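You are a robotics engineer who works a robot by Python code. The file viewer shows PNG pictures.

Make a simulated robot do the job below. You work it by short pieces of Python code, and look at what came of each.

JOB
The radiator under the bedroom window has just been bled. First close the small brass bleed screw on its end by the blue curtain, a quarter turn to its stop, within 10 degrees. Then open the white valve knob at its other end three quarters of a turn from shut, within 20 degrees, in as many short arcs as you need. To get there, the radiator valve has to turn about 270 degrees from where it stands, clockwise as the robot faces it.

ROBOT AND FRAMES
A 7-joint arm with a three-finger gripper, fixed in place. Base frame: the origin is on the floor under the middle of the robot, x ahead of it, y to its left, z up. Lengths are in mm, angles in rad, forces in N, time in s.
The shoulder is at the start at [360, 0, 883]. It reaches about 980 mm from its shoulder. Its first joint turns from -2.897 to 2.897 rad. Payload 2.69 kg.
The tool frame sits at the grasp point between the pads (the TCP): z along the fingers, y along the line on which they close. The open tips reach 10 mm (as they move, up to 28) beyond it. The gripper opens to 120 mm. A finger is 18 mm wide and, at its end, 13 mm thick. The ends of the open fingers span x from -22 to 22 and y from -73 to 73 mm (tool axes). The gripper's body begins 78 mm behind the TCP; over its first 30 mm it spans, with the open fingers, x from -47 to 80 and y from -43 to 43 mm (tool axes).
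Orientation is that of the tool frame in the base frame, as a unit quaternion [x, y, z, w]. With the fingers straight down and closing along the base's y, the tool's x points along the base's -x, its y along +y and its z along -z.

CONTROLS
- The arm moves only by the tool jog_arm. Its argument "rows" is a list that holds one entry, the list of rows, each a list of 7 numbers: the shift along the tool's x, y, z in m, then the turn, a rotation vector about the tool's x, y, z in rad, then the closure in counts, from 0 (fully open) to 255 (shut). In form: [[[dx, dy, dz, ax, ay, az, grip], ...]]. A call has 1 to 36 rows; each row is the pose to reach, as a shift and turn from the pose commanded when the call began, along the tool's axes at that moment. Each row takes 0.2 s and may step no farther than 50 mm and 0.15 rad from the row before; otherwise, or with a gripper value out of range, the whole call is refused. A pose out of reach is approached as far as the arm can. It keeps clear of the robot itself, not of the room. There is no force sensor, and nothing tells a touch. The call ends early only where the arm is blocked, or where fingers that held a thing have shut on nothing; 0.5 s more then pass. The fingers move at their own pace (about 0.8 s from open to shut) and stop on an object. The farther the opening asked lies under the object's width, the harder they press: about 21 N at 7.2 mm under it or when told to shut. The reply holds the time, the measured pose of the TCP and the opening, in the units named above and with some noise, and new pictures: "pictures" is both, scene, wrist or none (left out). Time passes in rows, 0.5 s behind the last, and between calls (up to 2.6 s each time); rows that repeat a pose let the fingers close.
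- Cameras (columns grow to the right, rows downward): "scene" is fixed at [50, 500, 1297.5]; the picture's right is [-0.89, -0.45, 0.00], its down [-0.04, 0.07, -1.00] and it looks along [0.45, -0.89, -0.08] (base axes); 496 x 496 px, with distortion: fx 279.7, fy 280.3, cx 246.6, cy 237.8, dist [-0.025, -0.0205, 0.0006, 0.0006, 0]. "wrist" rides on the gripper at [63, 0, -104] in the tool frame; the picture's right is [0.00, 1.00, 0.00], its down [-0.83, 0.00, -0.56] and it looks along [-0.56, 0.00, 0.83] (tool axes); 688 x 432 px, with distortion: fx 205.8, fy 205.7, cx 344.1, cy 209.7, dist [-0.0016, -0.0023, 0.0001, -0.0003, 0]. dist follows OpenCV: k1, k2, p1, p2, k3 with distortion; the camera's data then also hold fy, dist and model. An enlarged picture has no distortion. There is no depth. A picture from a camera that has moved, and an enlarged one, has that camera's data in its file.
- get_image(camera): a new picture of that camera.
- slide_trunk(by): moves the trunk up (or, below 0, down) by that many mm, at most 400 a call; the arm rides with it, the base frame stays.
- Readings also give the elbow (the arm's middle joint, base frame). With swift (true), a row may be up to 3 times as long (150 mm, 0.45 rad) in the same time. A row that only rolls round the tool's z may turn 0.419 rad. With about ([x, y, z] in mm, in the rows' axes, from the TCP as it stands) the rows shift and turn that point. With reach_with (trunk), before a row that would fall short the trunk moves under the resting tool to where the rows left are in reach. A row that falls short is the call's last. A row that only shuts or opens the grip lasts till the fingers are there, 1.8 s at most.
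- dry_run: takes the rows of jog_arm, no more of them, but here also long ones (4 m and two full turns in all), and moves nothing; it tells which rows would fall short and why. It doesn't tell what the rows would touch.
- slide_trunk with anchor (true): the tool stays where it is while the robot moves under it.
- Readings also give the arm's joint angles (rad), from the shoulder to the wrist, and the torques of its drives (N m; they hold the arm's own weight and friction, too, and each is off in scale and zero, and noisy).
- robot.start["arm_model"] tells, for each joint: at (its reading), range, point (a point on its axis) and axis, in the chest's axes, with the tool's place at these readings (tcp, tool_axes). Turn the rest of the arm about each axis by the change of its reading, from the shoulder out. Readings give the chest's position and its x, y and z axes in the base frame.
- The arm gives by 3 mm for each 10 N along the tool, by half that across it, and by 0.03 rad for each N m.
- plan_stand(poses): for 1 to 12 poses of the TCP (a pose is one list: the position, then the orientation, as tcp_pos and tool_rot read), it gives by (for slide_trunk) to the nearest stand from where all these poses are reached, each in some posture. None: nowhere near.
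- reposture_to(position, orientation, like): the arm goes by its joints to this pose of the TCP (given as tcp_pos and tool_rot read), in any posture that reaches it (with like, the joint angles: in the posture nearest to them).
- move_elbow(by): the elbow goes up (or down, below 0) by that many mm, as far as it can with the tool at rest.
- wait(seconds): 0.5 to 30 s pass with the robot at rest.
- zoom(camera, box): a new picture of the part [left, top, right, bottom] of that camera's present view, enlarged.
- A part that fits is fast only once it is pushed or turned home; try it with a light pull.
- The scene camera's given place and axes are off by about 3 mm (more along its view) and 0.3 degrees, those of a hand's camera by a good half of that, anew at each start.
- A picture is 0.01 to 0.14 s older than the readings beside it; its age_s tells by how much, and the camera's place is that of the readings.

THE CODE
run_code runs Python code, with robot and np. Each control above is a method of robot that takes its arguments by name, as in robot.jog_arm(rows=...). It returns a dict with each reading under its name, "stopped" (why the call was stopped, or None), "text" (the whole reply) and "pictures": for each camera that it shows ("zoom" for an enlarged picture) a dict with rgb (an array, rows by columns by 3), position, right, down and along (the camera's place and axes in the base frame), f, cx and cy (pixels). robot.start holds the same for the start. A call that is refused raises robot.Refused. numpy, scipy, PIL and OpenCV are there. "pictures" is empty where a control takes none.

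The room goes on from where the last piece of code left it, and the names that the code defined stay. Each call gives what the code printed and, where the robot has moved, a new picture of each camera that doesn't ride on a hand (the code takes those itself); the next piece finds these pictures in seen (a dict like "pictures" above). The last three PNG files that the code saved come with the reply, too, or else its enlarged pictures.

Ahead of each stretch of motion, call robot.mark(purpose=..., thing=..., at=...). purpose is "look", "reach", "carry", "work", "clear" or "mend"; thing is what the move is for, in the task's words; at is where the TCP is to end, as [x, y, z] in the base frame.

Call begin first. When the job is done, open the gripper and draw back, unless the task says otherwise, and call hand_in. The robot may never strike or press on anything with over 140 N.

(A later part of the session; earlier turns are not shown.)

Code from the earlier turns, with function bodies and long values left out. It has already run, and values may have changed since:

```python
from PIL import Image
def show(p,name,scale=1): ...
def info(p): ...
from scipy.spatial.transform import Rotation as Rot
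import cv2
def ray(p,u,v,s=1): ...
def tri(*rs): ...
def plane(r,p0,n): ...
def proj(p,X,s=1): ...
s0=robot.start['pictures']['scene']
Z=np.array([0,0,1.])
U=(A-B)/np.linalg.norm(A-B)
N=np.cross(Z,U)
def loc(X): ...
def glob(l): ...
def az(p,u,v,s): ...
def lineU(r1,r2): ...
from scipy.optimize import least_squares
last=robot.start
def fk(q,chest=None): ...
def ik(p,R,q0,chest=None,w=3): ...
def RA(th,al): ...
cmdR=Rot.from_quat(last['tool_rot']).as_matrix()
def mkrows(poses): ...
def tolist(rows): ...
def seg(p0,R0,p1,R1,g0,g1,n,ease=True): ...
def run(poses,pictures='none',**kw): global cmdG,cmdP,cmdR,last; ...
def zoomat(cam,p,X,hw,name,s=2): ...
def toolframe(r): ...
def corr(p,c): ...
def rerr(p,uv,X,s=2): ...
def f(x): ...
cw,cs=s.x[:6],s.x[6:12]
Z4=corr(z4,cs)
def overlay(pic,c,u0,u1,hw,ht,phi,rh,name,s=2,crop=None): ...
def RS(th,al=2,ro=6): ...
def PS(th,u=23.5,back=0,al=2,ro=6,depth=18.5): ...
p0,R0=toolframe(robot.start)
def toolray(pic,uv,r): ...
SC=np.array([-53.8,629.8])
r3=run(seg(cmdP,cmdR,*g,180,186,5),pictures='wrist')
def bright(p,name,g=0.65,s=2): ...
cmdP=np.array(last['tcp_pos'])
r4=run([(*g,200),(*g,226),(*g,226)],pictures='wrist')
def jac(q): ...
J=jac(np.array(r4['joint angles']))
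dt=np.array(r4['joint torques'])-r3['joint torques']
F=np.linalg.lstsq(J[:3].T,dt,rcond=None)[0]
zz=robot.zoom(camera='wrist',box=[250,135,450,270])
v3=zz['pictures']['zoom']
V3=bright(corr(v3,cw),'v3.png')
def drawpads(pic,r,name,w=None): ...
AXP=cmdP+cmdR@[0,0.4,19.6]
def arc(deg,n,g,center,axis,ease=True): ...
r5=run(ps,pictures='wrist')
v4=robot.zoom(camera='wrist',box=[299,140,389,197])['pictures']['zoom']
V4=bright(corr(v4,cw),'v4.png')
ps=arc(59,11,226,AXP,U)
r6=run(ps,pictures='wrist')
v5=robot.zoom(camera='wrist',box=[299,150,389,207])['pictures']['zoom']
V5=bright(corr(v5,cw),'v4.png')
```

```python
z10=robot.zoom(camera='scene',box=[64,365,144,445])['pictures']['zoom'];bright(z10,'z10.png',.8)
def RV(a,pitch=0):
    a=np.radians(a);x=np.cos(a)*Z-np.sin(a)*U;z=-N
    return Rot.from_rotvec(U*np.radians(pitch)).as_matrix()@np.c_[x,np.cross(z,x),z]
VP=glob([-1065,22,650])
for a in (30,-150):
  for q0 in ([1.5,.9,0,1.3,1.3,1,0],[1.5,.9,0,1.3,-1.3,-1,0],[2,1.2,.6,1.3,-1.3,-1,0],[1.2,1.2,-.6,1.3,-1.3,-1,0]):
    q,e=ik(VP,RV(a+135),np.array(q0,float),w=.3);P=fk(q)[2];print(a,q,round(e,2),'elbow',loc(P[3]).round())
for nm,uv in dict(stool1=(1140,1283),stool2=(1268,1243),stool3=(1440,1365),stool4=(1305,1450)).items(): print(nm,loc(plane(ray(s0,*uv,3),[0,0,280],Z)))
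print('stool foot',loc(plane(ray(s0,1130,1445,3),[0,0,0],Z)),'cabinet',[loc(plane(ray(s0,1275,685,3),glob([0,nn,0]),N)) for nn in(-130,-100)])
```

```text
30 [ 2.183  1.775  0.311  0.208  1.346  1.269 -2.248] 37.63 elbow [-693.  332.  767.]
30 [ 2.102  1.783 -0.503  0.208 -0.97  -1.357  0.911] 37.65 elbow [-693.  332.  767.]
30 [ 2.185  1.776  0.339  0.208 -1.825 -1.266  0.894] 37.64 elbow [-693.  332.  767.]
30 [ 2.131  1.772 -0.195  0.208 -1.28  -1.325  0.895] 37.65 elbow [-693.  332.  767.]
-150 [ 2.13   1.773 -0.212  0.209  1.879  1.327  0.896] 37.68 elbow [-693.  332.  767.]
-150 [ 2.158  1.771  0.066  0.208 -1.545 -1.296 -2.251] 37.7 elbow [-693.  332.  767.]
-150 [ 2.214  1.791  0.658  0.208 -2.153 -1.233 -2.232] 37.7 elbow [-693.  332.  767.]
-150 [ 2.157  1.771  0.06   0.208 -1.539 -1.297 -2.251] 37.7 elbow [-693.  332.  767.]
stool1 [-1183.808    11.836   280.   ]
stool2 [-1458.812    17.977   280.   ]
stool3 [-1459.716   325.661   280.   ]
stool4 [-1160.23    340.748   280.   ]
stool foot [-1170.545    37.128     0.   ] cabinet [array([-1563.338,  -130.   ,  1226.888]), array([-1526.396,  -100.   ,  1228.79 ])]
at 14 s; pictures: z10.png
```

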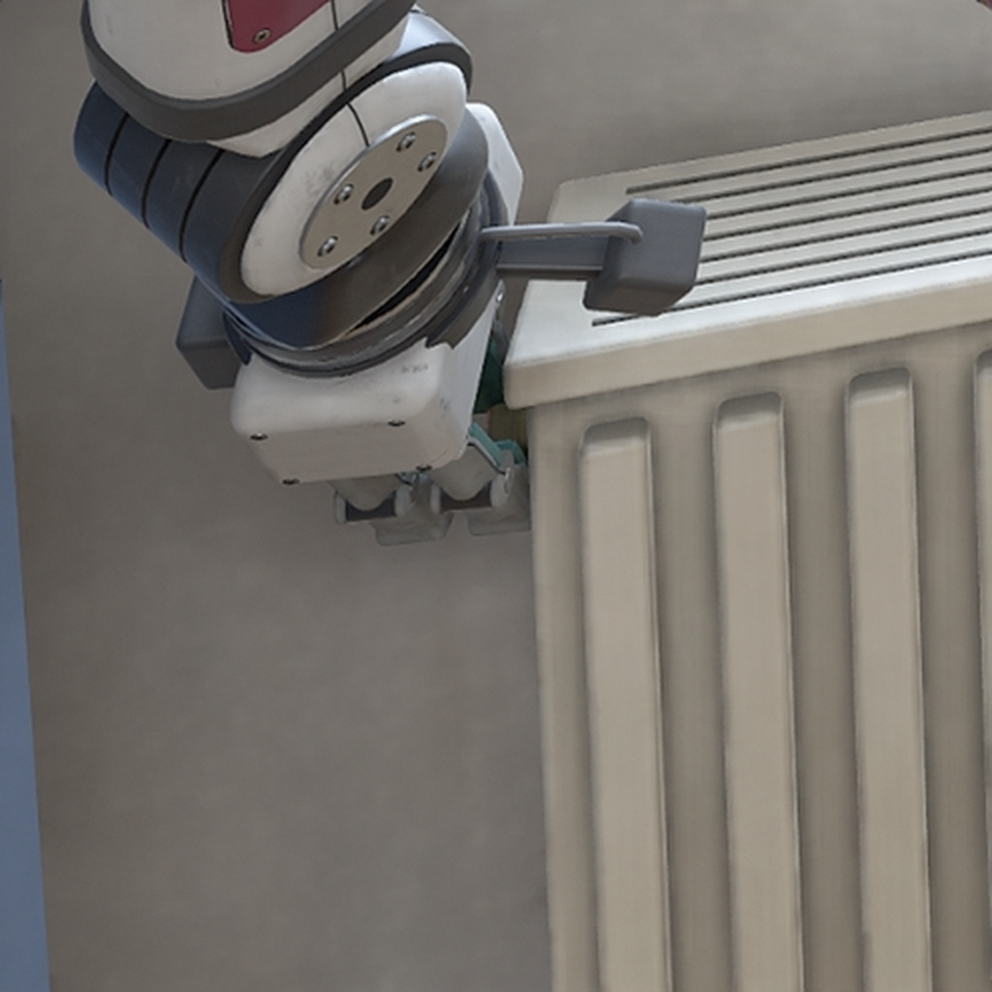

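```python
def pose7(p,R): return [*map(float,p),*map(float,Rot.from_matrix(R).as_quat())]
for nn in (10,20,30,40,50):
    c=(plane(ray(Z4,693,531,2),glob([0,nn,0]),N)+plane(ray(Z4,603,730,2),glob([0,nn,0]),N))/2
    print(nn,loc(c),robot.plan_stand(poses=[pose7(c,RV(a)) for a in(30,165,300)])['text'])
    # hub front, hub back, pipe
    hb=plane(ray(Z4,500,527,2),c,U);print('   hub front',loc(hb),'pipe',loc(plane(ray(Z4,372,620,2),c,U)),'label',loc(plane(ray(Z4,425,331,2),c,U)))
print('body corner',loc(plane(ray(Z4,272,497,2),glob([0,-14,0]),N)), 'stub',[loc(plane(ray(Z4,300,497,2),glob([0,nn,0]),N)) for nn in(-30,-54)])
z11=robot.zoom(camera='scene',box=[320,400,400,480])['pictures']['zoom'];bright(z11,'z11.png',.7);
```

```text
10 [-1081.054    10.      639.367] by: None
   hub front [-1081.054   -30.321   639.554] pipe [-1081.054   -65.425   602.28 ] label [-1081.054   -53.106   668.757]
20 [-1071.923    20.      646.119] by: None
   hub front [-1071.923   -19.907   646.304] pipe [-1071.923   -54.651   609.412] label [-1071.923   -42.458   675.207]
30 [-1062.793    30.      652.87 ] by: None
   hub front [-1062.793    -9.493   653.053] pipe [-1062.793   -43.877   616.544] label [-1062.793   -31.811   681.657]
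40 [-1053.662    40.      659.622] by: None
   hub front [-1053.662     0.921   659.803] pipe [-1053.662   -33.103   623.676] label [-1053.662   -21.163   688.107]
50 [-1044.531    50.      666.373] by: None
   hub front [-1044.531    11.334   666.552] pipe [-1044.531   -22.329   630.808] label [-1044.531   -10.516   694.557]
body corner [-1013.382   -14.      664.832] stub [array([-1033.104,   -30.   ,   653.634]), array([-1053.02 ,   -54.   ,   638.407])]
at 14 s; pictures: scene, z11.png
```

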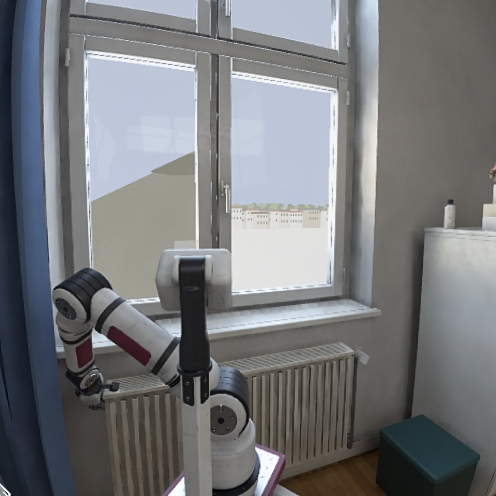

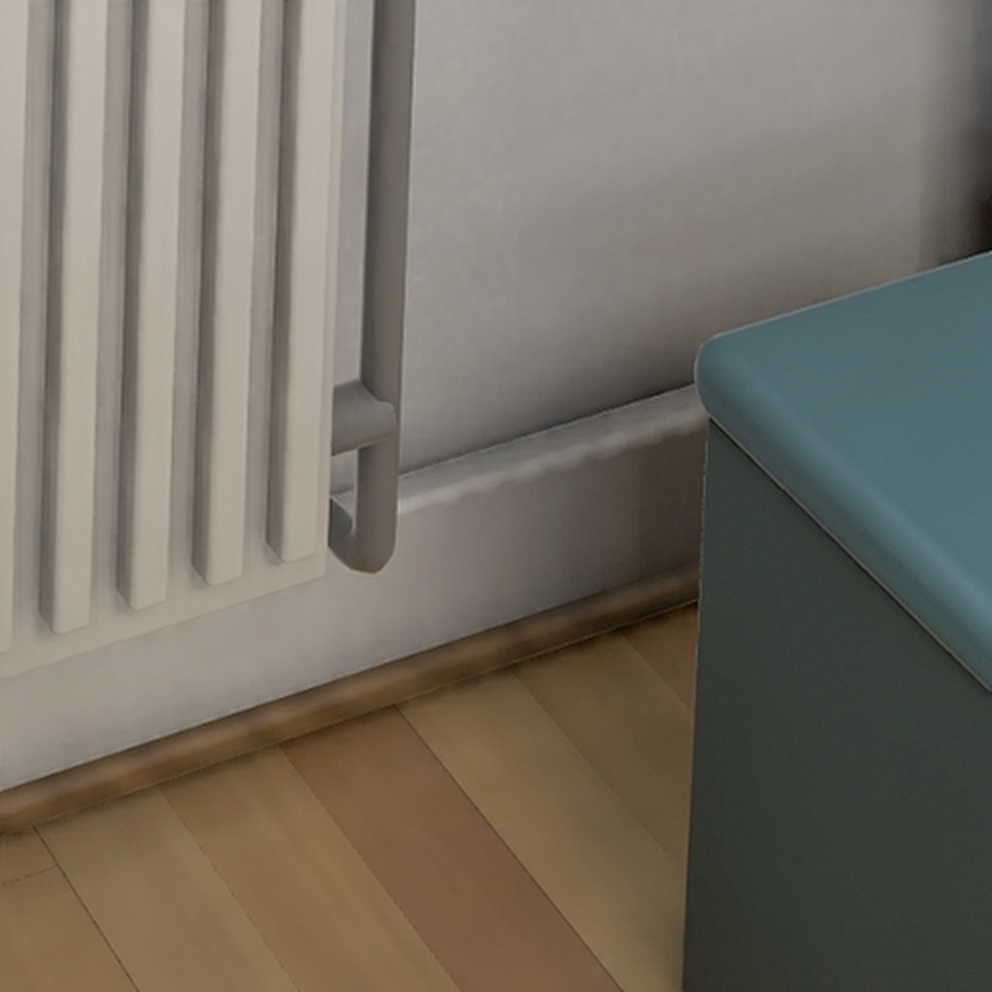

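```python
def RV(a,lam=0,up=0):
    a=np.radians(a);x=np.cos(a)*Z-np.sin(a)*U;z=-N
    # lam: wrist swung toward +U, up: wrist raised
    return Rot.from_rotvec(-Z*np.radians(lam)+U*np.radians(up)).as_matrix()@np.c_[x,np.cross(z,x),z]
VC=glob([-1072,8,646])
print(RV(0,10)[:,2]@U)
for lam in (4,6,7,8,9,10,12,14,17,20):
    R=RV(30,lam,lam*.08);p=VC-R[:,2]*14
    print(lam,[robot.plan_stand(poses=[pose7(p,RV(a,lam,lam*.08)) for a in aa])['text'] for aa in((30,165,300),(-150,-15,120))],np.linalg.norm(p-235.4*R[:,2]-[360,0,704]))
ch=np.array([360.8,.3,703])
for a in (30,-150):
  for q0 in ([2.1,1.4,0,.7,1.5,1.2,0],[2.1,1.4,0,.7,-1.5,-1.2,0],[2,1.4,.6,.7,-1.3,-1,0],[2,1.4,-.6,.7,-1.3,-1,0]):
    R=RV(a+135,10,1);q,e=ik(VC-R[:,2]*14,R,np.array(q0,float),ch,w=.3);P=fk(q,ch)[2];print(a,q,round(e,2),'elbow',loc(P[3]).round())
```

```text
-0.17364817766693036
4 ['by: None', 'by: None'] 748.9755576085504
6 ['by: None', 'by: None'] 740.6220271822634
7 ['by: None', 'by: None'] 736.4836671673113
8 ['by: None', 'by: None'] 732.3732011361082
9 ['by: None', 'by: None'] 728.2923721074444
10 ['by: None', 'by: None'] 724.2429425973042
12 ['by: None', 'by: None'] 716.2454261099042
14 ['by: None', 'by: None'] 708.3951177647385
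17 ['by: None', 'by: None'] 696.9279646637127
20 ['by: -100.0', 'by: -100.0'] 685.8759208801176
30 [ 2.157  1.331  0.05   0.672  1.681  1.19  -2.293] 0.0 elbow [-705.  330.  761.]
30 [ 2.157  1.331  0.05   0.671 -1.46  -1.19   0.849] 0.0 elbow [-705.  330.  761.]
30 [ 2.217  1.34   0.245  0.672 -1.638 -1.124  0.847] 0.0 elbow [-709.  345.  758.]
30 [ 2.054  1.343 -0.284  0.671 -1.164 -1.3    0.879] 0.0 elbow [-699.  303.  757.]
-150 [2.175 1.332 0.106 0.671 1.631 1.171 0.847] 0.0 elbow [-706.  334.  760.]
-150 [ 2.126  1.331 -0.051  0.671 -1.371 -1.224 -2.287] 0.0 elbow [-704.  322.  760.]
-150 [ 2.235  1.345  0.306  0.671 -1.695 -1.103 -2.292] 0.0 elbow [-710.  350.  757.]
-150 [ 1.963  1.386 -0.606  0.67  -0.878 -1.394 -2.203] 0.0 elbow [-693.  279.  746.]
at 14 s; pictures: scene
```

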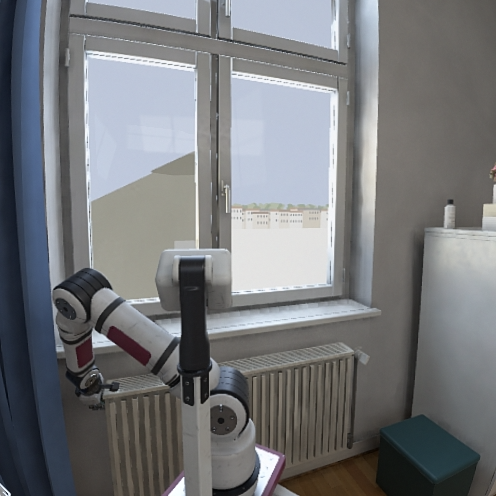

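```python
sh=np.array([360,0,883.])
for up in (0,3,6,9):
  for lam in (10,12,14,16,18,20):
    R=RV(30,lam,up);p=VC-R[:,2]*14
    print(up,lam,robot.plan_stand(poses=[pose7(p,R)])['text'],round(np.linalg.norm(p-235.4*R[:,2]-sh)))
for lam,up in((8,1),(12,3),(14,4),(16,5)):
    R=RV(-150,lam,up);p=VC-R[:,2]*14
    Rd=lambda yaw:Rot.from_euler('z',yaw,degrees=True).as_matrix()@R0
    ps=[(cmdP-cmdR[:,2]*90,cmdR,180),(glob([-200,80,800]),Rd(-10),180),(glob([-500,100,800]),Rd(-70),180),(p-R[:,2]*0+U*100+N*80,R,180),(p,R,180)]
    print(lam,up,robot.dry_run(rows=tolist(mkrows(ps)))['text'])
```

```text
0 10 by: None 760
0 12 by: None 753
0 14 by: None 745
0 16 by: None 738
0 18 by: None 731
0 20 by: -100.0 724
3 10 by: None 756
3 12 by: None 749
3 14 by: None 741
3 16 by: None 734
3 18 by: -100.0 727
3 20 by: -100.0 720
6 10 by: None 753
6 12 by: None 745
6 14 by: None 738
6 16 by: None 730
6 18 by: -100.0 723
6 20 by: -100.0 716
9 10 by: None 750
9 12 by: None 742
9 14 by: None 735
9 16 by: None 727
9 18 by: -100.0 720
9 20 by: -100.0 713
8 1 would fall short: row 5 (row 5: the arm is stretched; short by 26.0 mm and 0.0 rad; the last pose is in reach with the trunk moved by -150.0 mm; with reach_with the robot looks for a place from which the rows are in reach)
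12 3 would fall short: row 5 (row 5: the arm is stretched; short by 6.0 mm and 0.0 rad; the last pose is in reach with the trunk moved by -50.0 mm; with reach_with the robot looks for a place from which the rows are in reach)
14 4 every row is in reach
16 5 every row is in reach
at 14 s; pictures: scene
```

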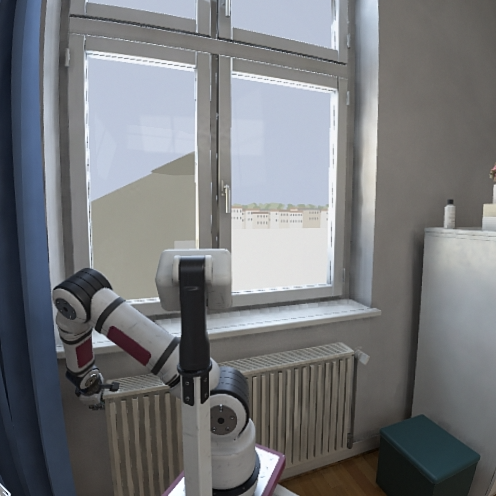

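```python
def best(dz,lam,up,a=300):
    ch=np.array([360.8,.3,881.7+dz]);R=RV(a,lam,up);p=VC-R[:,2]*10
    def f(q):
        a_,b,_=fk(q,ch);return np.r_[a_-p,300*Rot.from_matrix(b@R.T).as_rotvec(),1.0*(q[6]-2)]
    s=least_squares(f,[2.15,1.33,0,.67,-1.46,-1.19,3.0]);return s.x,np.linalg.norm(s.fun[:6])
for dz in (-170,-130,-100,-70,-40,0):
  for lam,up in ((8,1),(10,0),(10,2),(12,0),(12,3),(14,0),(14,4),(16,4)):
    q,e=best(dz,lam,up)
    if e<1: print(dz,lam,up,q,round(e,2))
```

```text
-170 8 1 [ 2.171  1.41   0.125  0.53  -1.572 -1.195  3.278] 0.02
-170 10 0 [ 2.193  1.369  0.191  0.639 -1.572 -1.148  3.196] 0.01
-170 10 2 [ 2.182  1.351  0.153  0.648 -1.571 -1.144  3.214] 0.01
-170 12 0 [ 2.212  1.332  0.241  0.728 -1.571 -1.097  3.133] 0.01
-170 12 3 [ 2.193  1.306  0.181  0.739 -1.571 -1.09   3.164] 0.01
-170 14 0 [ 2.234  1.304  0.296  0.803 -1.571 -1.043  3.075] 0.01
-170 14 4 [ 2.205  1.268  0.213  0.814 -1.571 -1.034  3.12 ] 0.01
-170 16 4 [ 2.227  1.244  0.271  0.879 -1.571 -0.976  3.066] 0.01
-130 8 1 [ 2.166  1.505  0.124  0.442 -1.572 -1.201  3.27 ] 0.02
-130 10 0 [ 2.188  1.454  0.193  0.574 -1.572 -1.156  3.175] 0.01
-130 10 2 [ 2.18   1.433  0.158  0.59  -1.572 -1.149  3.188] 0.01
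-130 12 0 [ 2.208  1.412  0.244  0.675 -1.571 -1.106  3.105] 0.01
-130 12 3 [ 2.192  1.382  0.191  0.694 -1.571 -1.094  3.129] 0.01
-130 14 0 [ 2.23   1.381  0.299  0.756 -1.571 -1.053  3.042] 0.01
-130 14 4 [ 2.206  1.342  0.226  0.778 -1.571 -1.037  3.079] 0.01
-130 16 4 [ 2.229  1.318  0.284  0.845 -1.571 -0.981  3.022] 0.01
-100 8 1 [ 2.154  1.624  0.106  0.271 -1.575 -1.209  3.325] 0.08
-100 10 0 [ 2.179  1.532  0.186  0.49  -1.572 -1.165  3.18 ] 0.02
-100 10 2 [ 2.174  1.507  0.155  0.517 -1.572 -1.155  3.187] 0.02
-100 12 0 [ 2.2    1.481  0.24   0.612 -1.571 -1.115  3.098] 0.01
-100 12 3 [ 2.188  1.448  0.191  0.64  -1.571 -1.1    3.116] 0.01
-100 14 0 [ 2.223  1.446  0.296  0.703 -1.571 -1.063  3.029] 0.01
-100 14 4 [ 2.203  1.404  0.228  0.733 -1.571 -1.043  3.06 ] 0.01
-100 16 4 [ 2.226  1.378  0.287  0.805 -1.571 -0.988  2.999] 0.01
-70 10 0 [ 2.162  1.649  0.164  0.322 -1.573 -1.176  3.235] 0.04
-70 10 2 [ 2.162  1.606  0.14   0.388 -1.572 -1.164  3.219] 0.03
-70 12 0 [ 2.188  1.564  0.229  0.516 -1.572 -1.127  3.111] 0.02
-70 12 3 [ 2.18   1.525  0.185  0.561 -1.572 -1.109  3.119] 0.01
-70 14 0 [ 2.211  1.52   0.286  0.628 -1.571 -1.076  3.031] 0.01
-70 14 4 [ 2.196  1.473  0.225  0.671 -1.571 -1.051  3.052] 0.01
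-70 16 4 [ 2.219  1.444  0.284  0.751 -1.571 -0.997  2.987] 0.01
-40 12 0 [ 2.163  1.687  0.2    0.331 -1.573 -1.142  3.177] 0.04
-40 12 3 [ 2.165  1.624  0.167  0.431 -1.572 -1.12   3.153] 0.02
-40 14 0 [ 2.192  1.609  0.269  0.516 -1.572 -1.091  3.054] 0.01
-40 14 4 [ 2.185  1.553  0.214  0.583 -1.571 -1.062  3.061] 0.01
-40 16 4 [ 2.207  1.517  0.275  0.677 -1.571 -1.01   2.987] 0.01
0 14 4 [ 2.156  1.707  0.175  0.359 -1.573 -1.082  3.138] 0.03
0 16 4 [ 2.182  1.637  0.248  0.524 -1.572 -1.031  3.023] 0.01
at 14 s; pictures: none, as the robot has not moved
```

```python
rad=-cmdR[:,2]-(-cmdR[:,2]@U)*U;rad/=np.linalg.norm(rad)
ps=[(cmdP,cmdR,176)]+[(cmdP+rad*d+U*du,cmdR,176) for d,du in((6,1),(22,2),(48,3),(76,3),(98,2),(108,0))]
robot.mark(purpose='clear',thing='brass bleed screw',at=ps[-1][0].tolist())
r7=run(ps,pictures='wrist')
z12=robot.zoom(camera='scene',box=[90,385,120,415])['pictures']['zoom'];Z12=bright(corr(z12,cs),'z12.png',.8)
overlay(Z12,(-53,630.4),9,19,10.7,3,135,10.7,'o2.png',8,(170,225,270,325))
show(r7['pictures']['wrist'],'w7.png',2)
```

```text
stopped None t 15.6 loc [ 23.446  23.929 730.3  ] err(tool) [0.483 2.583 0.201] [ 0.151 -0.024 -0.229] w 37.5
 q [-0.466, 0.541, -0.354, 2.117, -1.185, 0.4, 0.613] tau [1.17, -19.74, -1.76, -5.44, -0.22, 0.55, 0.0] elbow [-105.  324. 1201.] [360.6, 0.0, 880.5]
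at 16 s; pictures: scene, z12.png, o2.png, w7.png
```

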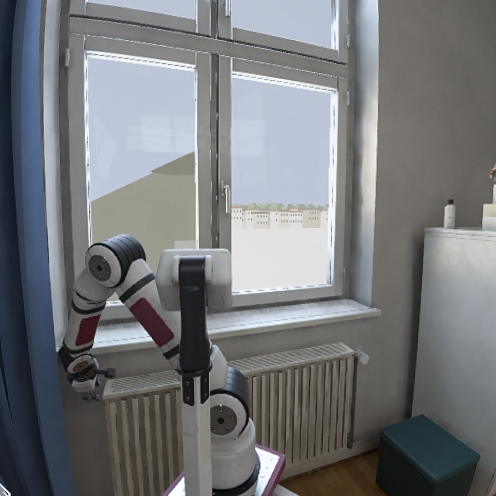

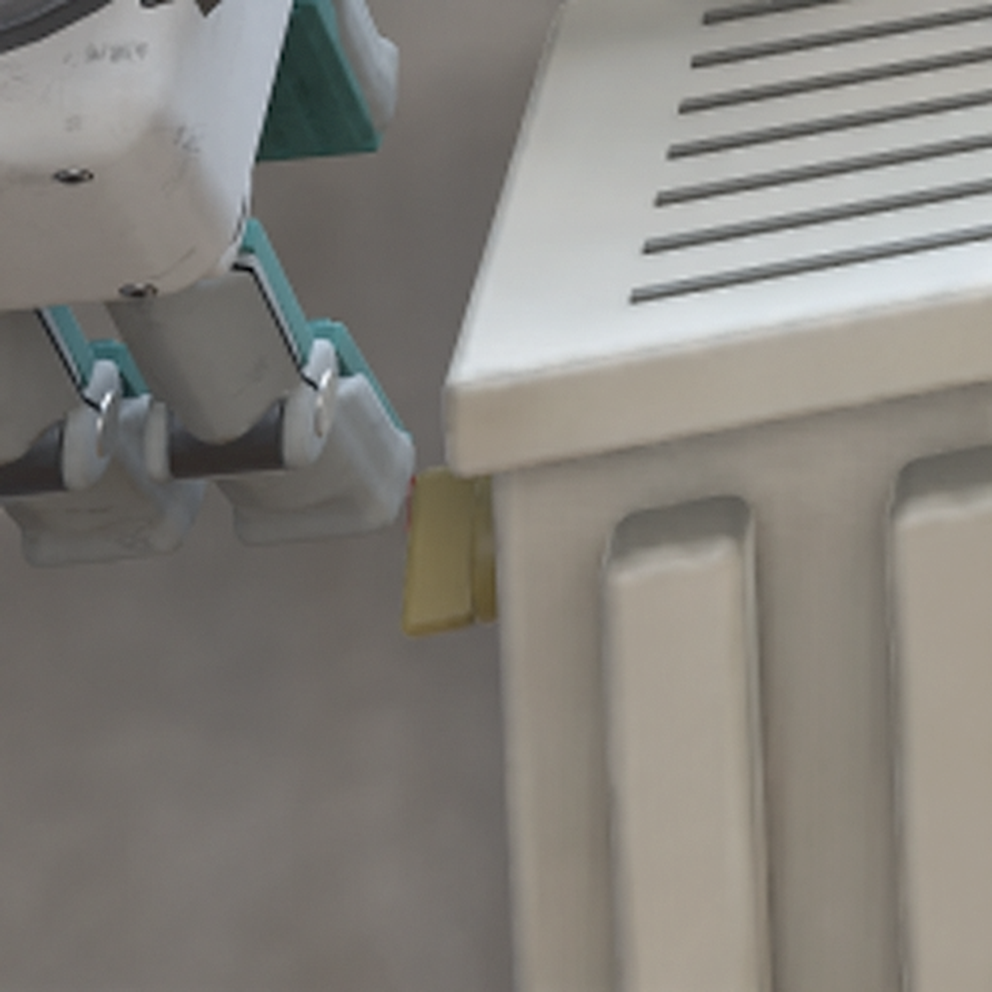

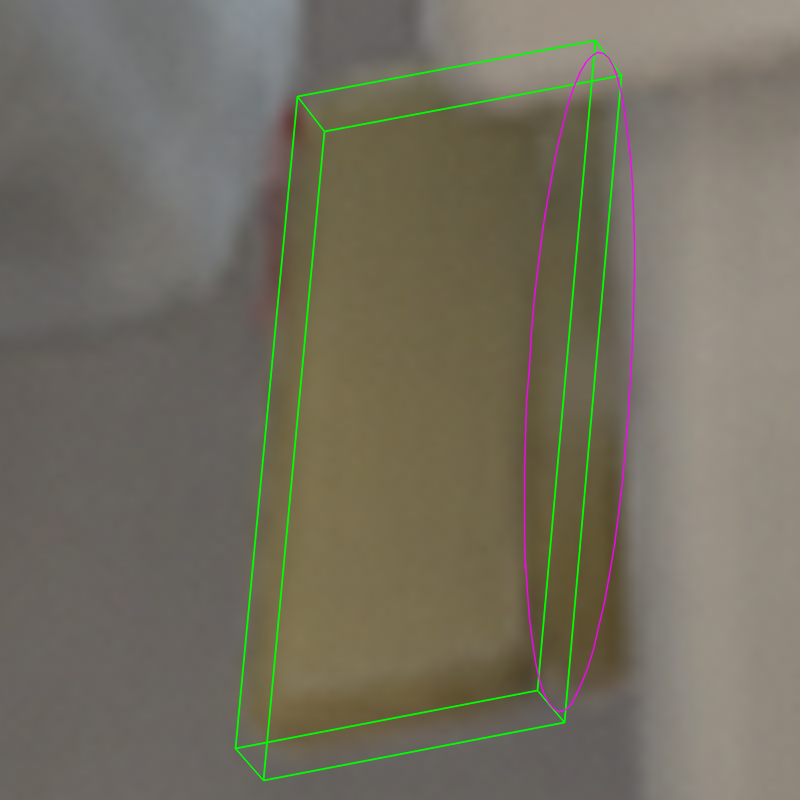

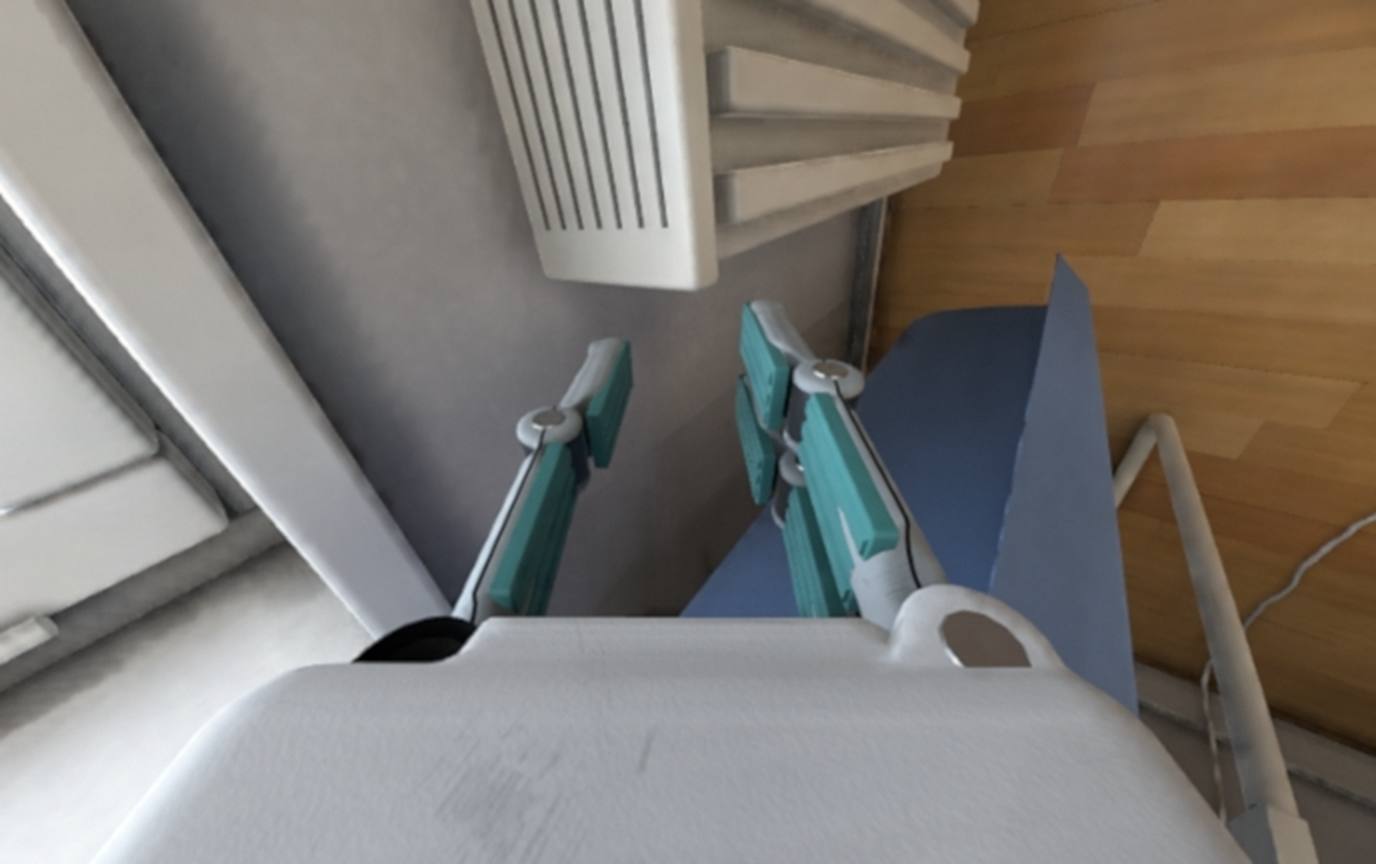

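```python
def avgzoom(cam,box,n=8):
    L=[robot.zoom(camera=cam,box=box)['pictures']['zoom'] for i in range(n)];q=dict(L[0]);q['f32']=np.mean([l['rgb'].astype(float) for l in L],0);q['rgb']=q['f32'].round().astype(np.uint8);return q
def screw_angle(rows=range(270,309)):
    a=corr(avgzoom('scene',[90,385,120,415]),cs);I=a['f32'];c=(I[...,0]+I[...,1])/2-I[...,2]
    xs=[]
    for y in rows:
        r=c[y,194:216];lo=r[:3].mean();hi=r[-4:].mean();xs.append(216-((r-lo)/(hi-lo)).sum())
    print('slope',np.polyfit(list(rows),xs,1))
    for ph in(115,125,135,145):
        d=np.array([0,np.cos(np.radians(ph)),np.sin(np.radians(ph))])*10;c0=np.array([19,-53,630.4]);v=proj(a,glob(c0+d))-proj(a,glob(c0-d));print(ph,v[0]/v[1])
    return a
screw_angle()
from scipy.interpolate import CubicSpline
qA=ik(cmdP,cmdR,np.array(last['joint angles']),w=.3)[0]
RB=RV(-150,10,1);PB=glob([-1050,115,646+172])
qB,e=ik(PB,RB,np.array([2.2,1.3,0,.7,1.6,1.2,-1.5]),w=.3);print(qA,qB,e)
qM=np.array([.8,.25,-.1,2.15,0.05,.6,-.25])
sp=CubicSpline([0,.45,1],[qA,qM,qB],bc_type='natural')
HP=np.array([[x,y,z] for x,y,z in[(22,32,27),(-22,32,27),(9,-32,27),(-9,-32,27),(25,43,-78),(-25,43,-78),(25,-43,-78),(-25,-43,-78),(86,0,-100),(-53,0,-100),(0,0,-235)]])
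for t in np.linspace(0,1,15):
    p,R,P=fk(sp(t));H=loc(p+HP@R.T);print(round(t,2),sp(t).round(2),loc(p).round(),'min n',H[:,1].min().round(),'min z',H[:,2].min().round(),'max u',H[:,0].max().round(),loc(P[5]).round())
```

```text
slope [ -0.09  228.467]
115 -0.037344319214298816
125 -0.06614014020771447
135 -0.0950194701242536
145 -0.12584433928350564
[-0.457  0.545 -0.345  2.106 -1.17   0.403  0.598] [ 2.293  1.203  0.058  0.973  1.664  1.315 -1.67 ] 0.00035016307614481806
0.0 [-0.46  0.54 -0.34  2.11 -1.17  0.4   0.6 ] [ 24.  22. 732.] min n -21.0 min z 690.0 max u 80.0 [ 32. 164. 920.]
0.07 [-0.26  0.46 -0.3   2.15 -0.98  0.42  0.47] [-56.  -5. 745.] min n -47.0 min z 703.0 max u 6.0 [-26. 118. 943.]
0.14 [-0.06  0.38 -0.26  2.18 -0.79  0.44  0.35] [-131.  -17.  756.] min n -56.0 min z 716.0 max u -69.0 [-89.  84. 965.]
0.21 [ 0.14  0.32 -0.22  2.21 -0.6   0.46  0.22] [-198.  -18.  767.] min n -53.0 min z 727.0 max u -136.0 [-153.   60.  984.]
0.29 [ 0.34  0.27 -0.18  2.22 -0.4   0.5   0.09] [-256.  -15.  775.] min n -44.0 min z 738.0 max u -194.0 [-216.   44. 1000.]
0.36 [ 0.54  0.24 -0.14  2.21 -0.21  0.53 -0.05] [-307.  -13.  783.] min n -43.0 min z 748.0 max u -249.0 [-279.   31. 1012.]
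0.43 [ 0.74  0.24 -0.11  2.17 -0.01  0.58 -0.2 ] [-352.  -16.  788.] min n -53.0 min z 756.0 max u -303.0 [-343.   19. 1021.]
0.5 [ 0.94  0.28 -0.08  2.1   0.19  0.64 -0.36] [-399.  -28.  792.] min n -66.0 min z 762.0 max u -360.0 [-413.    6. 1025.]
0.57 [ 1.13  0.35 -0.05  1.99  0.4   0.72 -0.53] [-452.  -49.  795.] min n -81.0 min z 761.0 max u -413.0 [-493.   -3. 1022.]
0.64 [ 1.33  0.45 -0.03  1.86  0.6   0.8  -0.71] [-519.  -74.  798.] min n -110.0 min z 760.0 max u -476.0 [-584.   -2. 1012.]
0.71 [ 1.52  0.57 -0.01  1.71  0.81  0.89 -0.89] [-605.  -94.  801.] min n -133.0 min z 760.0 max u -560.0 [-683.   17.  993.]
0.79 [ 1.72  0.71  0.01  1.54  1.02  0.99 -1.08] [-710.  -96.  804.] min n -137.0 min z 763.0 max u -664.0 [-785.   59.  964.]
0.86 [ 1.91  0.87  0.03  1.36  1.24  1.1  -1.28] [-828.  -68.  809.] min n -108.0 min z 770.0 max u -784.0 [-880.  130.  925.]
0.93 [ 2.1   1.03  0.04  1.17  1.45  1.21 -1.47] [-947.    1.  813.] min n -35.0 min z 776.0 max u -899.0 [-958.  227.  877.]
1.0 [ 2.29  1.2   0.06  0.97  1.66  1.31 -1.67] [-1050.   115.   818.] min n 82.0 min z 745.0 max u -987.0 [-1009.   347.   822.]
at 16 s; pictures: 110_zoom.png, 111_zoom.png, 112_zoom.png
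```

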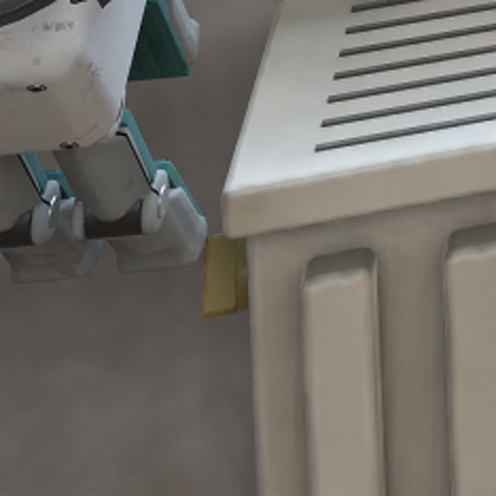

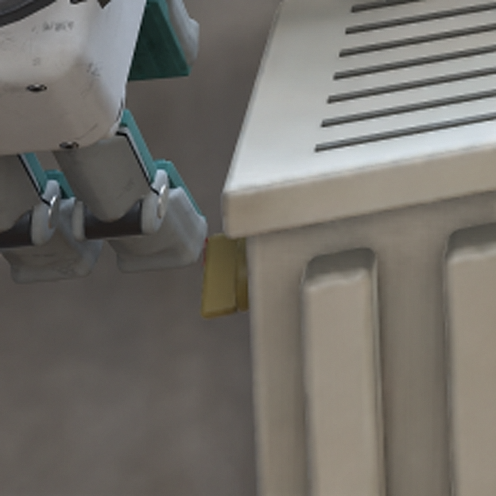

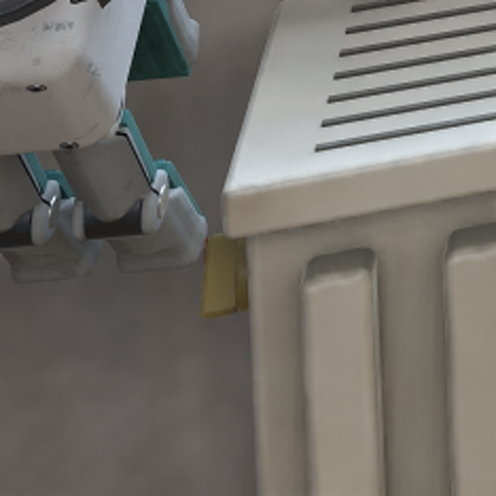

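```python
from scipy.spatial.transform import RotationSpline
RB=RV(-150,8,1);PB=VC-RB[:,2]*90+Z*172
RM=np.c_[N,np.cross(-Z,N),-Z];RM=Rot.from_rotvec(-U*np.radians(10)).as_matrix()@RM;print(RM[:,2]@N)
ts=[0,.4,1]
spP=CubicSpline([0,.15,.4,1],[cmdP,glob([-110,48,762]),glob([-340,55,790]),PB],bc_type='natural');spR=RotationSpline(ts,Rot.from_matrix([cmdR,RM,RB]))
n=36;v=np.minimum(1,np.minimum(np.arange(1,n+1),np.arange(n,0,-1))/4.5);tt=np.cumsum(v)/v.sum()
ps=[(spP(t),spR(t).as_matrix(),176) for t in tt]
q=qA.copy();pp,Rp=cmdP,cmdR
for i,(p,R,g) in enumerate(ps):
    q,e=ik(p,R,q,w=1);H=loc(p+HP@R.T)
    if i%2: print(q.round(2),round(e,1),loc(p).round(),'min n',H[:,1].min().round(),'min z',H[:,2].min().round(),'max u',H[:,0].max().round(),'step',np.linalg.norm(p-pp).round(),Rot.from_matrix(Rp.T@R).magnitude().__round__(3))
    pp,Rp=p,R
print(robot.dry_run(rows=tolist(mkrows(ps)))['text'])
```

```text
-0.17364817766693036
[-0.44  0.51 -0.35  2.14 -1.13  0.4   0.62] 0.0 [  5.  26. 736.] min n -17.0 min z 695.0 max u 63.0 step 13.0 0.053
[-0.38  0.42 -0.33  2.21 -1.01  0.41  0.62] 0.0 [-37.  35. 747.] min n -7.0 min z 704.0 max u 21.0 step 26.0 0.112
[-0.26  0.32 -0.31  2.28 -0.81  0.43  0.57] 0.0 [-92.  46. 759.] min n 6.0 min z 717.0 max u -37.0 step 28.0 0.131
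[-0.11  0.23 -0.29  2.33 -0.59  0.45  0.46] 0.0 [-147.   52.  769.] min n 18.0 min z 729.0 max u -88.0 step 28.0 0.13
[ 0.06  0.16 -0.29  2.36 -0.36  0.47  0.31] 0.0 [-202.   55.  777.] min n 27.0 min z 740.0 max u -144.0 step 28.0 0.122
[ 0.22  0.12 -0.34  2.38 -0.15  0.49  0.13] 0.0 [-258.   55.  783.] min n 23.0 min z 749.0 max u -205.0 step 29.0 0.109
[ 0.37  0.09 -0.4   2.39  0.03  0.5  -0.06] 0.0 [-317.   55.  788.] min n 20.0 min z 757.0 max u -271.0 step 30.0 0.092
[ 0.53  0.08 -0.47  2.39  0.22  0.49 -0.3 ] 0.0 [-379.   55.  793.] min n 24.0 min z 763.0 max u -336.0 step 32.0 0.076
[ 0.72  0.09 -0.52  2.38  0.47  0.49 -0.65] 0.0 [-445.   57.  797.] min n 23.0 min z 765.0 max u -402.0 step 33.0 0.069
[ 0.94  0.14 -0.55  2.35  0.79  0.53 -1.07] 0.0 [-513.   60.  801.] min n 22.0 min z 767.0 max u -470.0 step 35.0 0.071
[ 1.17  0.23 -0.56  2.29  1.1   0.65 -1.47] 0.0 [-585.   63.  804.] min n 23.0 min z 770.0 max u -540.0 step 36.0 0.078
[ 1.37  0.35 -0.56  2.2   1.32  0.84 -1.74] 0.0 [-659.   68.  807.] min n 26.0 min z 772.0 max u -613.0 step 37.0 0.084
[ 1.57  0.5  -0.53  2.05  1.47  1.05 -1.89] 0.0 [-735.   73.  810.] min n 31.0 min z 776.0 max u -686.0 step 38.0 0.089
[ 1.74  0.67 -0.48  1.87  1.59  1.24 -1.94] 0.0 [-812.   78.  812.] min n 38.0 min z 780.0 max u -761.0 step 39.0 0.091
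[ 1.89  0.83 -0.41  1.63  1.7   1.38 -1.9 ] 0.0 [-891.   84.  815.] min n 46.0 min z 776.0 max u -837.0 step 40.0 0.09
[ 2.02  1.02 -0.34  1.32  1.81  1.46 -1.79] 0.0 [-971.   90.  817.] min n 56.0 min z 760.0 max u -914.0 step 40.0 0.086
[ 2.11  1.19 -0.28  1.    1.88  1.46 -1.64] 0.0 [-1033.    95.   819.] min n 64.0 min z 750.0 max u -974.0 step 27.0 0.054
[ 2.15  1.28 -0.26  0.82  1.9   1.44 -1.55] 0.0 [-1059.    97.   820.] min n 65.0 min z 747.0 max u -999.0 step 9.0 0.017
every row is in reach
at 16 s; pictures: scene
```

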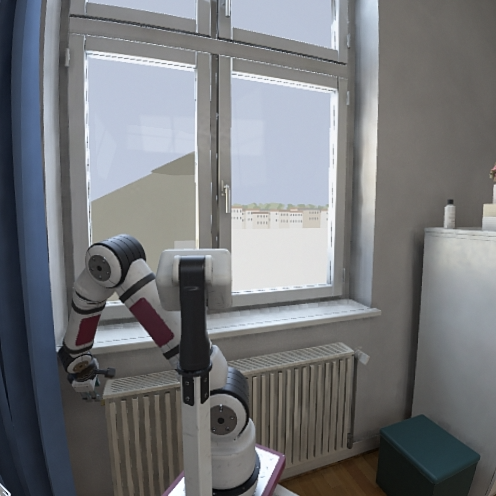

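```python
robot.mark(purpose='reach',thing='white valve knob',at=(PB-Z*172).tolist())
r8=run(ps)
if r8['stopped'] is None and np.linalg.norm(np.array(r8['tcp_pos'])-PB)<8:
    r9=robot.slide_trunk(by=-172);print(r9['text']);last=r9
    cmdP=cmdP+Z*(r9['chest position'][2]-r8['chest position'][2]);print(loc(cmdP),loc(r9['tcp_pos']))
    w9=robot.get_image(camera='wrist')['pictures']['wrist'];show(w9,'w9.png',2)
    k1=zoomat('wrist',w9,glob([-1072,5,646]),80,'k1.png')
    k2=robot.zoom(camera='scene',box=[335,325,405,395])['pictures']['zoom'];show(k2,'k2.png',2)
```

```text
stopped None t 23.9 loc [-1058.814    96.652   818.2  ] err(tool) [ 1.536 -0.056  0.385] [-0.063 -0.088 -0.215] w 37.5
 q [2.149, 1.286, -0.272, 0.812, 1.916, 1.454, -1.552] tau [0.25, -34.68, 0.07, -7.76, 1.44, 0.73, 0.1] elbow [-706.  338.  956.] [360.0, -0.7, 882.1]
time_s: 26.9
tcp_pos: [55.5, -739.1, 647.1]
tool_rot: [0.474, 0.532, -0.139, 0.687]
gripper_width: 37.5
joint angles: [2.295, 1.293, 0.108, 0.77, 1.578, 1.311, -1.546]
joint torques: [0.18, -34.14, 2.41, -8.22, 1.42, 0.81, 0.12]
elbow: [112.6, -289.6, 780.8]
trunk travel left (down, up): [-7.0, 579.0]
chest position: [367.5, -1.1, 710.8]
chest axes: [[1.0, 0.0, -0.0006], [0.0, 1.0, 0.001], [0.0006, -0.001, 1.0]]
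[-1059.475    97.11    648.266] [-1060.384   100.04    647.1  ]
at 27 s; pictures: scene, w9.png, k1.png, k2.png
```

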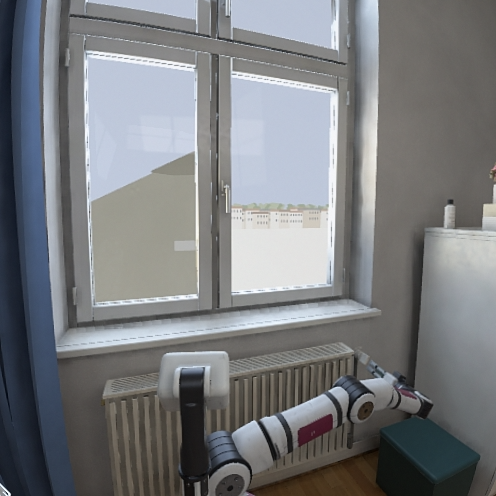

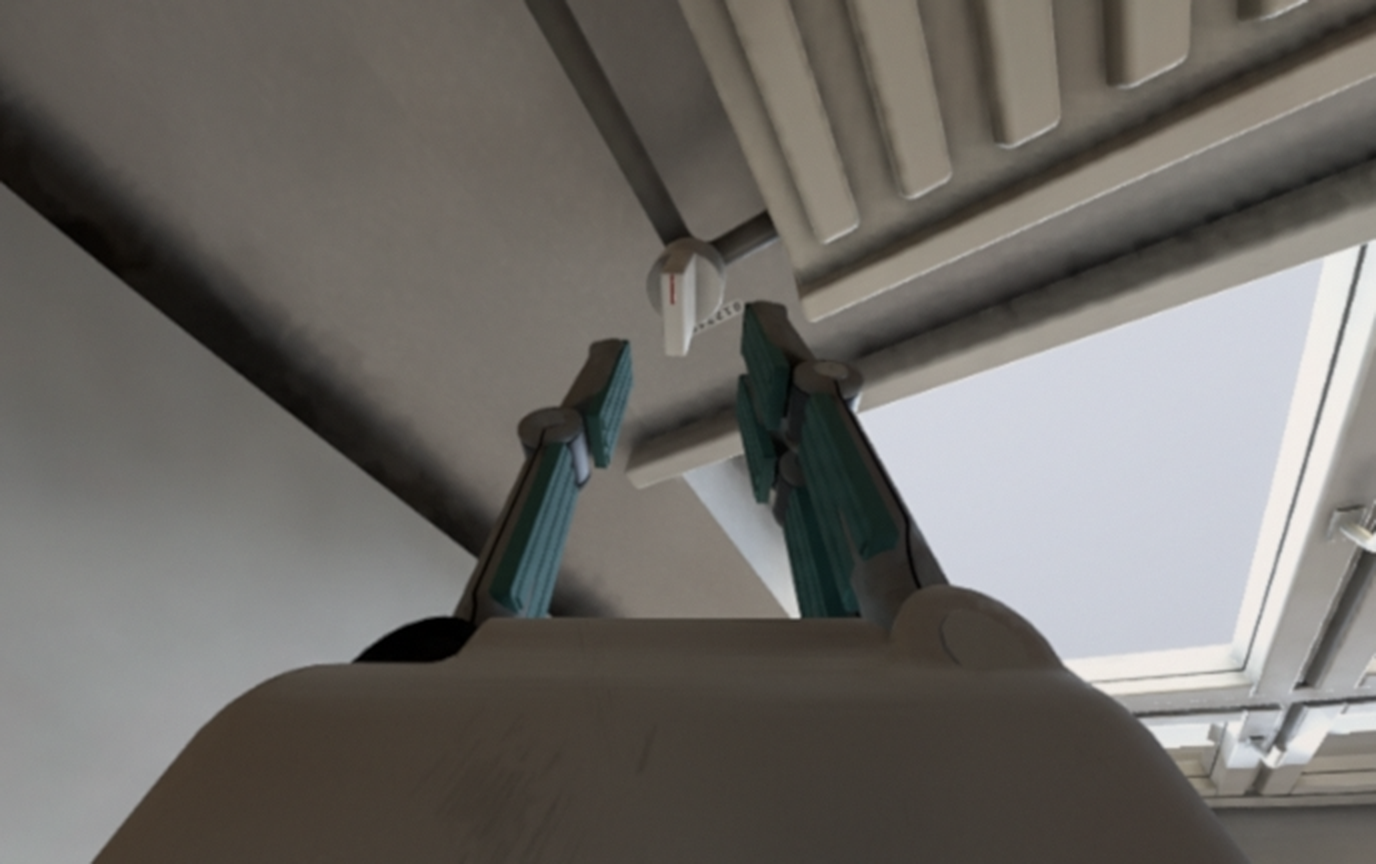

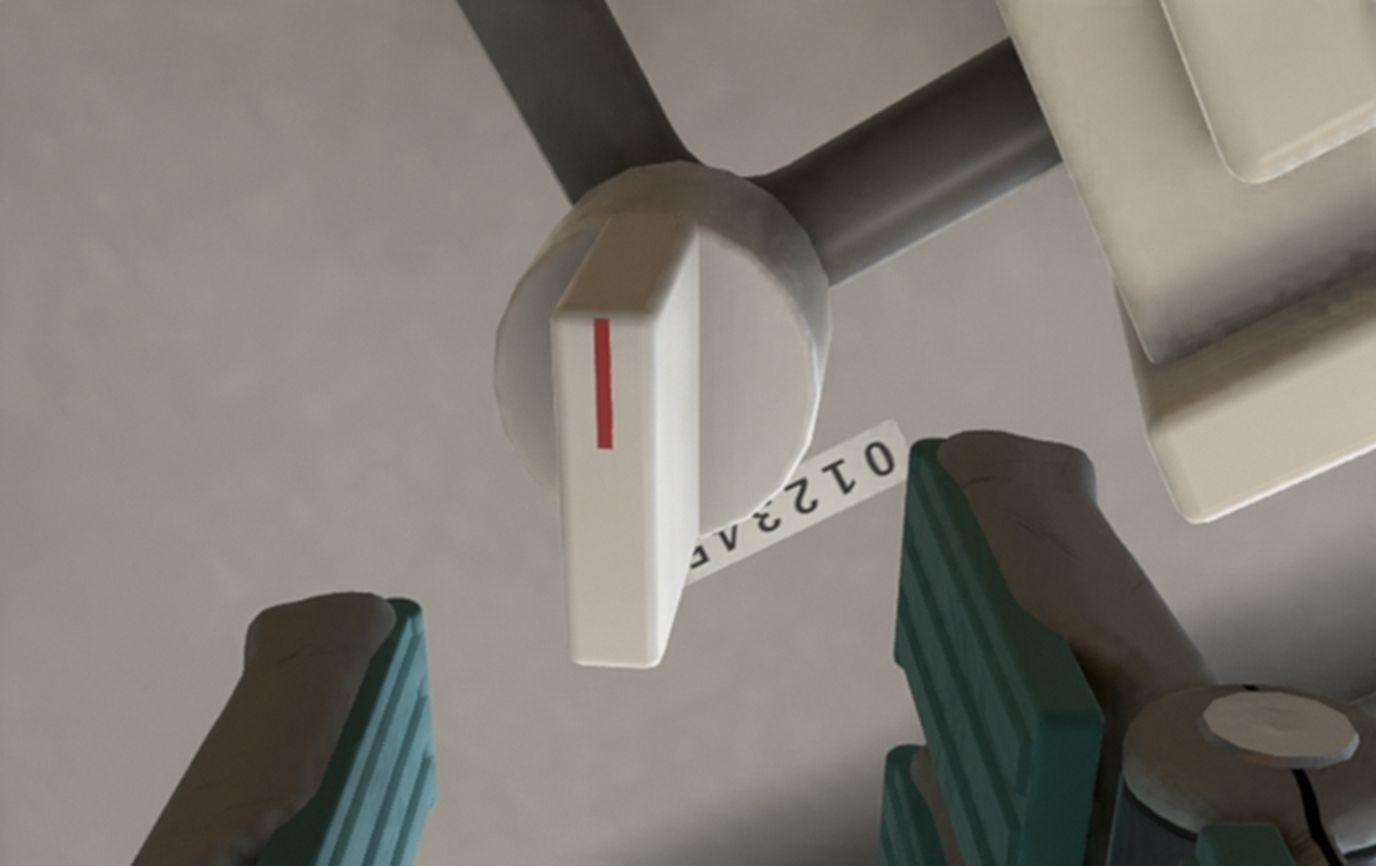

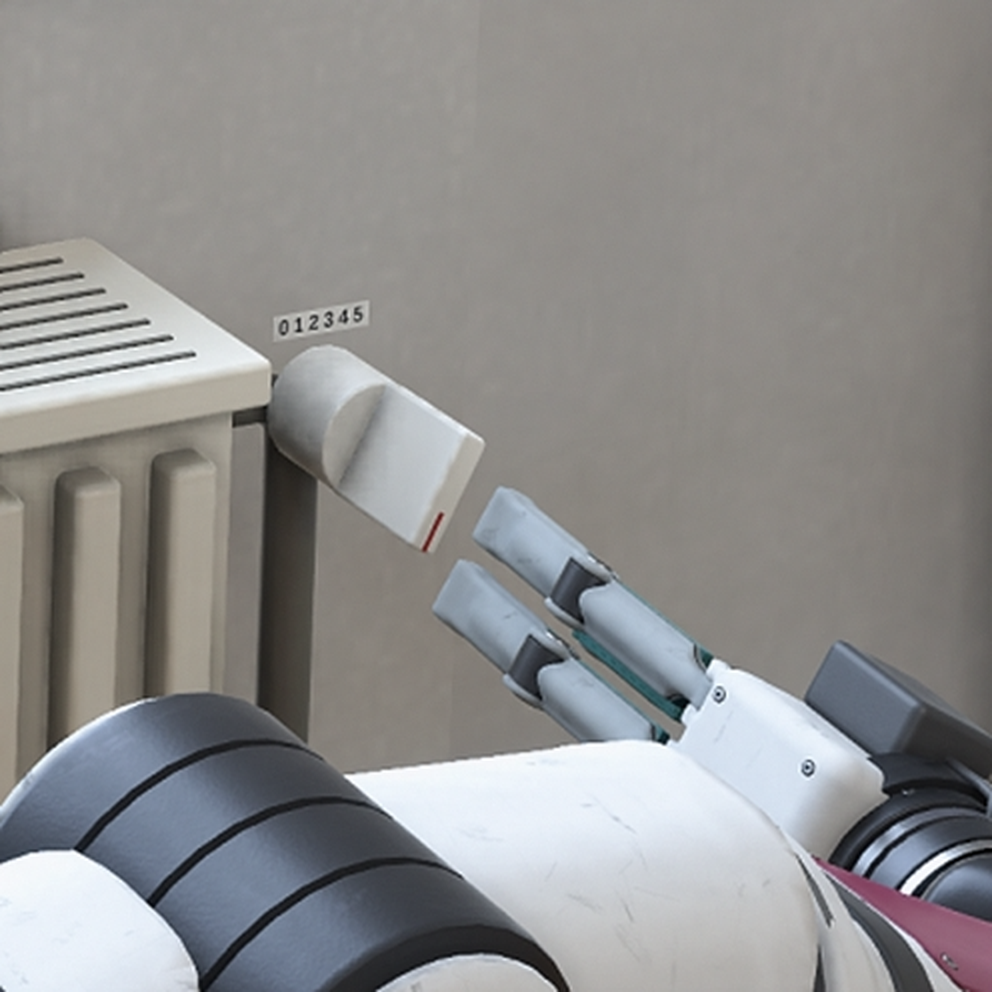

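```python
K1=corr(k1,cw);K2=corr(k2,cs)
pts={}
for nm,rs in {'red out':[ray(K1,602,320,2),ray(Z4,602,729,2)],'red in':[ray(K1,605,449,2),ray(Z4,633,663,2)],'top':[ray(K1,614,667,2),ray(Z4,693,531,2)],'0':[ray(K1,879,459,2),ray(Z4,360,342,2)],'corner':[ray(K1,1192,524,2),ray(Z4,338,402,2)],'root':[ray(K1,700,535,2),ray(Z4,538,438,2)],'root2':[ray(K1,698,225,2),ray(Z4,455,622,2)]}.items():
    x,e=tri(*rs);pts[nm]=x;print(nm,loc(x),e)
p,R=toolframe(r9)
print('finger tips in scene',[proj(K2,p+R@[x,18.75+12,25],2).round() for x in(22,4,-4,-22)])
for nn in (20,24):
    a_=loc(plane(ray(K1,614,667,2),glob([0,nn,0]),N));b_=loc(plane(ray(K1,602,316,2),glob([0,nn,0]),N));d=b_-a_
    t_=np.linalg.norm(plane(ray(K1,562,500,2),glob([0,nn,0]),N)-plane(ray(K1,659,500,2),glob([0,nn,0]),N))
    print(nn,(a_+b_)/2,np.linalg.norm(d),np.degrees(np.arctan2(-d[0],d[2])),t_)
print(np.degrees(Rot.from_matrix(cmdR.T@R).as_rotvec()))
```

```text
red out [-1067.158    16.716   626.686] [1.94, 1.94]
red in [-1073.897    16.898   638.56 ] [2.07, 2.07]
top [-1087.063    16.5     661.913] [1.88, 1.88]
0 [-1061.169   -45.565   674.091] [1.96, 1.96]
corner [-1024.011    -7.446   686.016] [1.59, 1.59]
root [-1081.442   -19.037   663.894] [1.75, 1.75]
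root2 [-1062.629   -19.099   629.747] [1.27, 1.27]
finger tips in scene [array([446., 607.]), array([474., 556.]), array([486., 533.]), array([514., 482.])]
20 [-1077.558    20.      644.252] 40.0244260429269 -150.33298905106568 10.687590495857236
24 [-1076.113    24.      643.11 ] 39.13167517332901 -150.33298905106588 10.449202175214058
[-0.118  0.004  0.33 ]
at 27 s; pictures: none, as the robot has not moved
```

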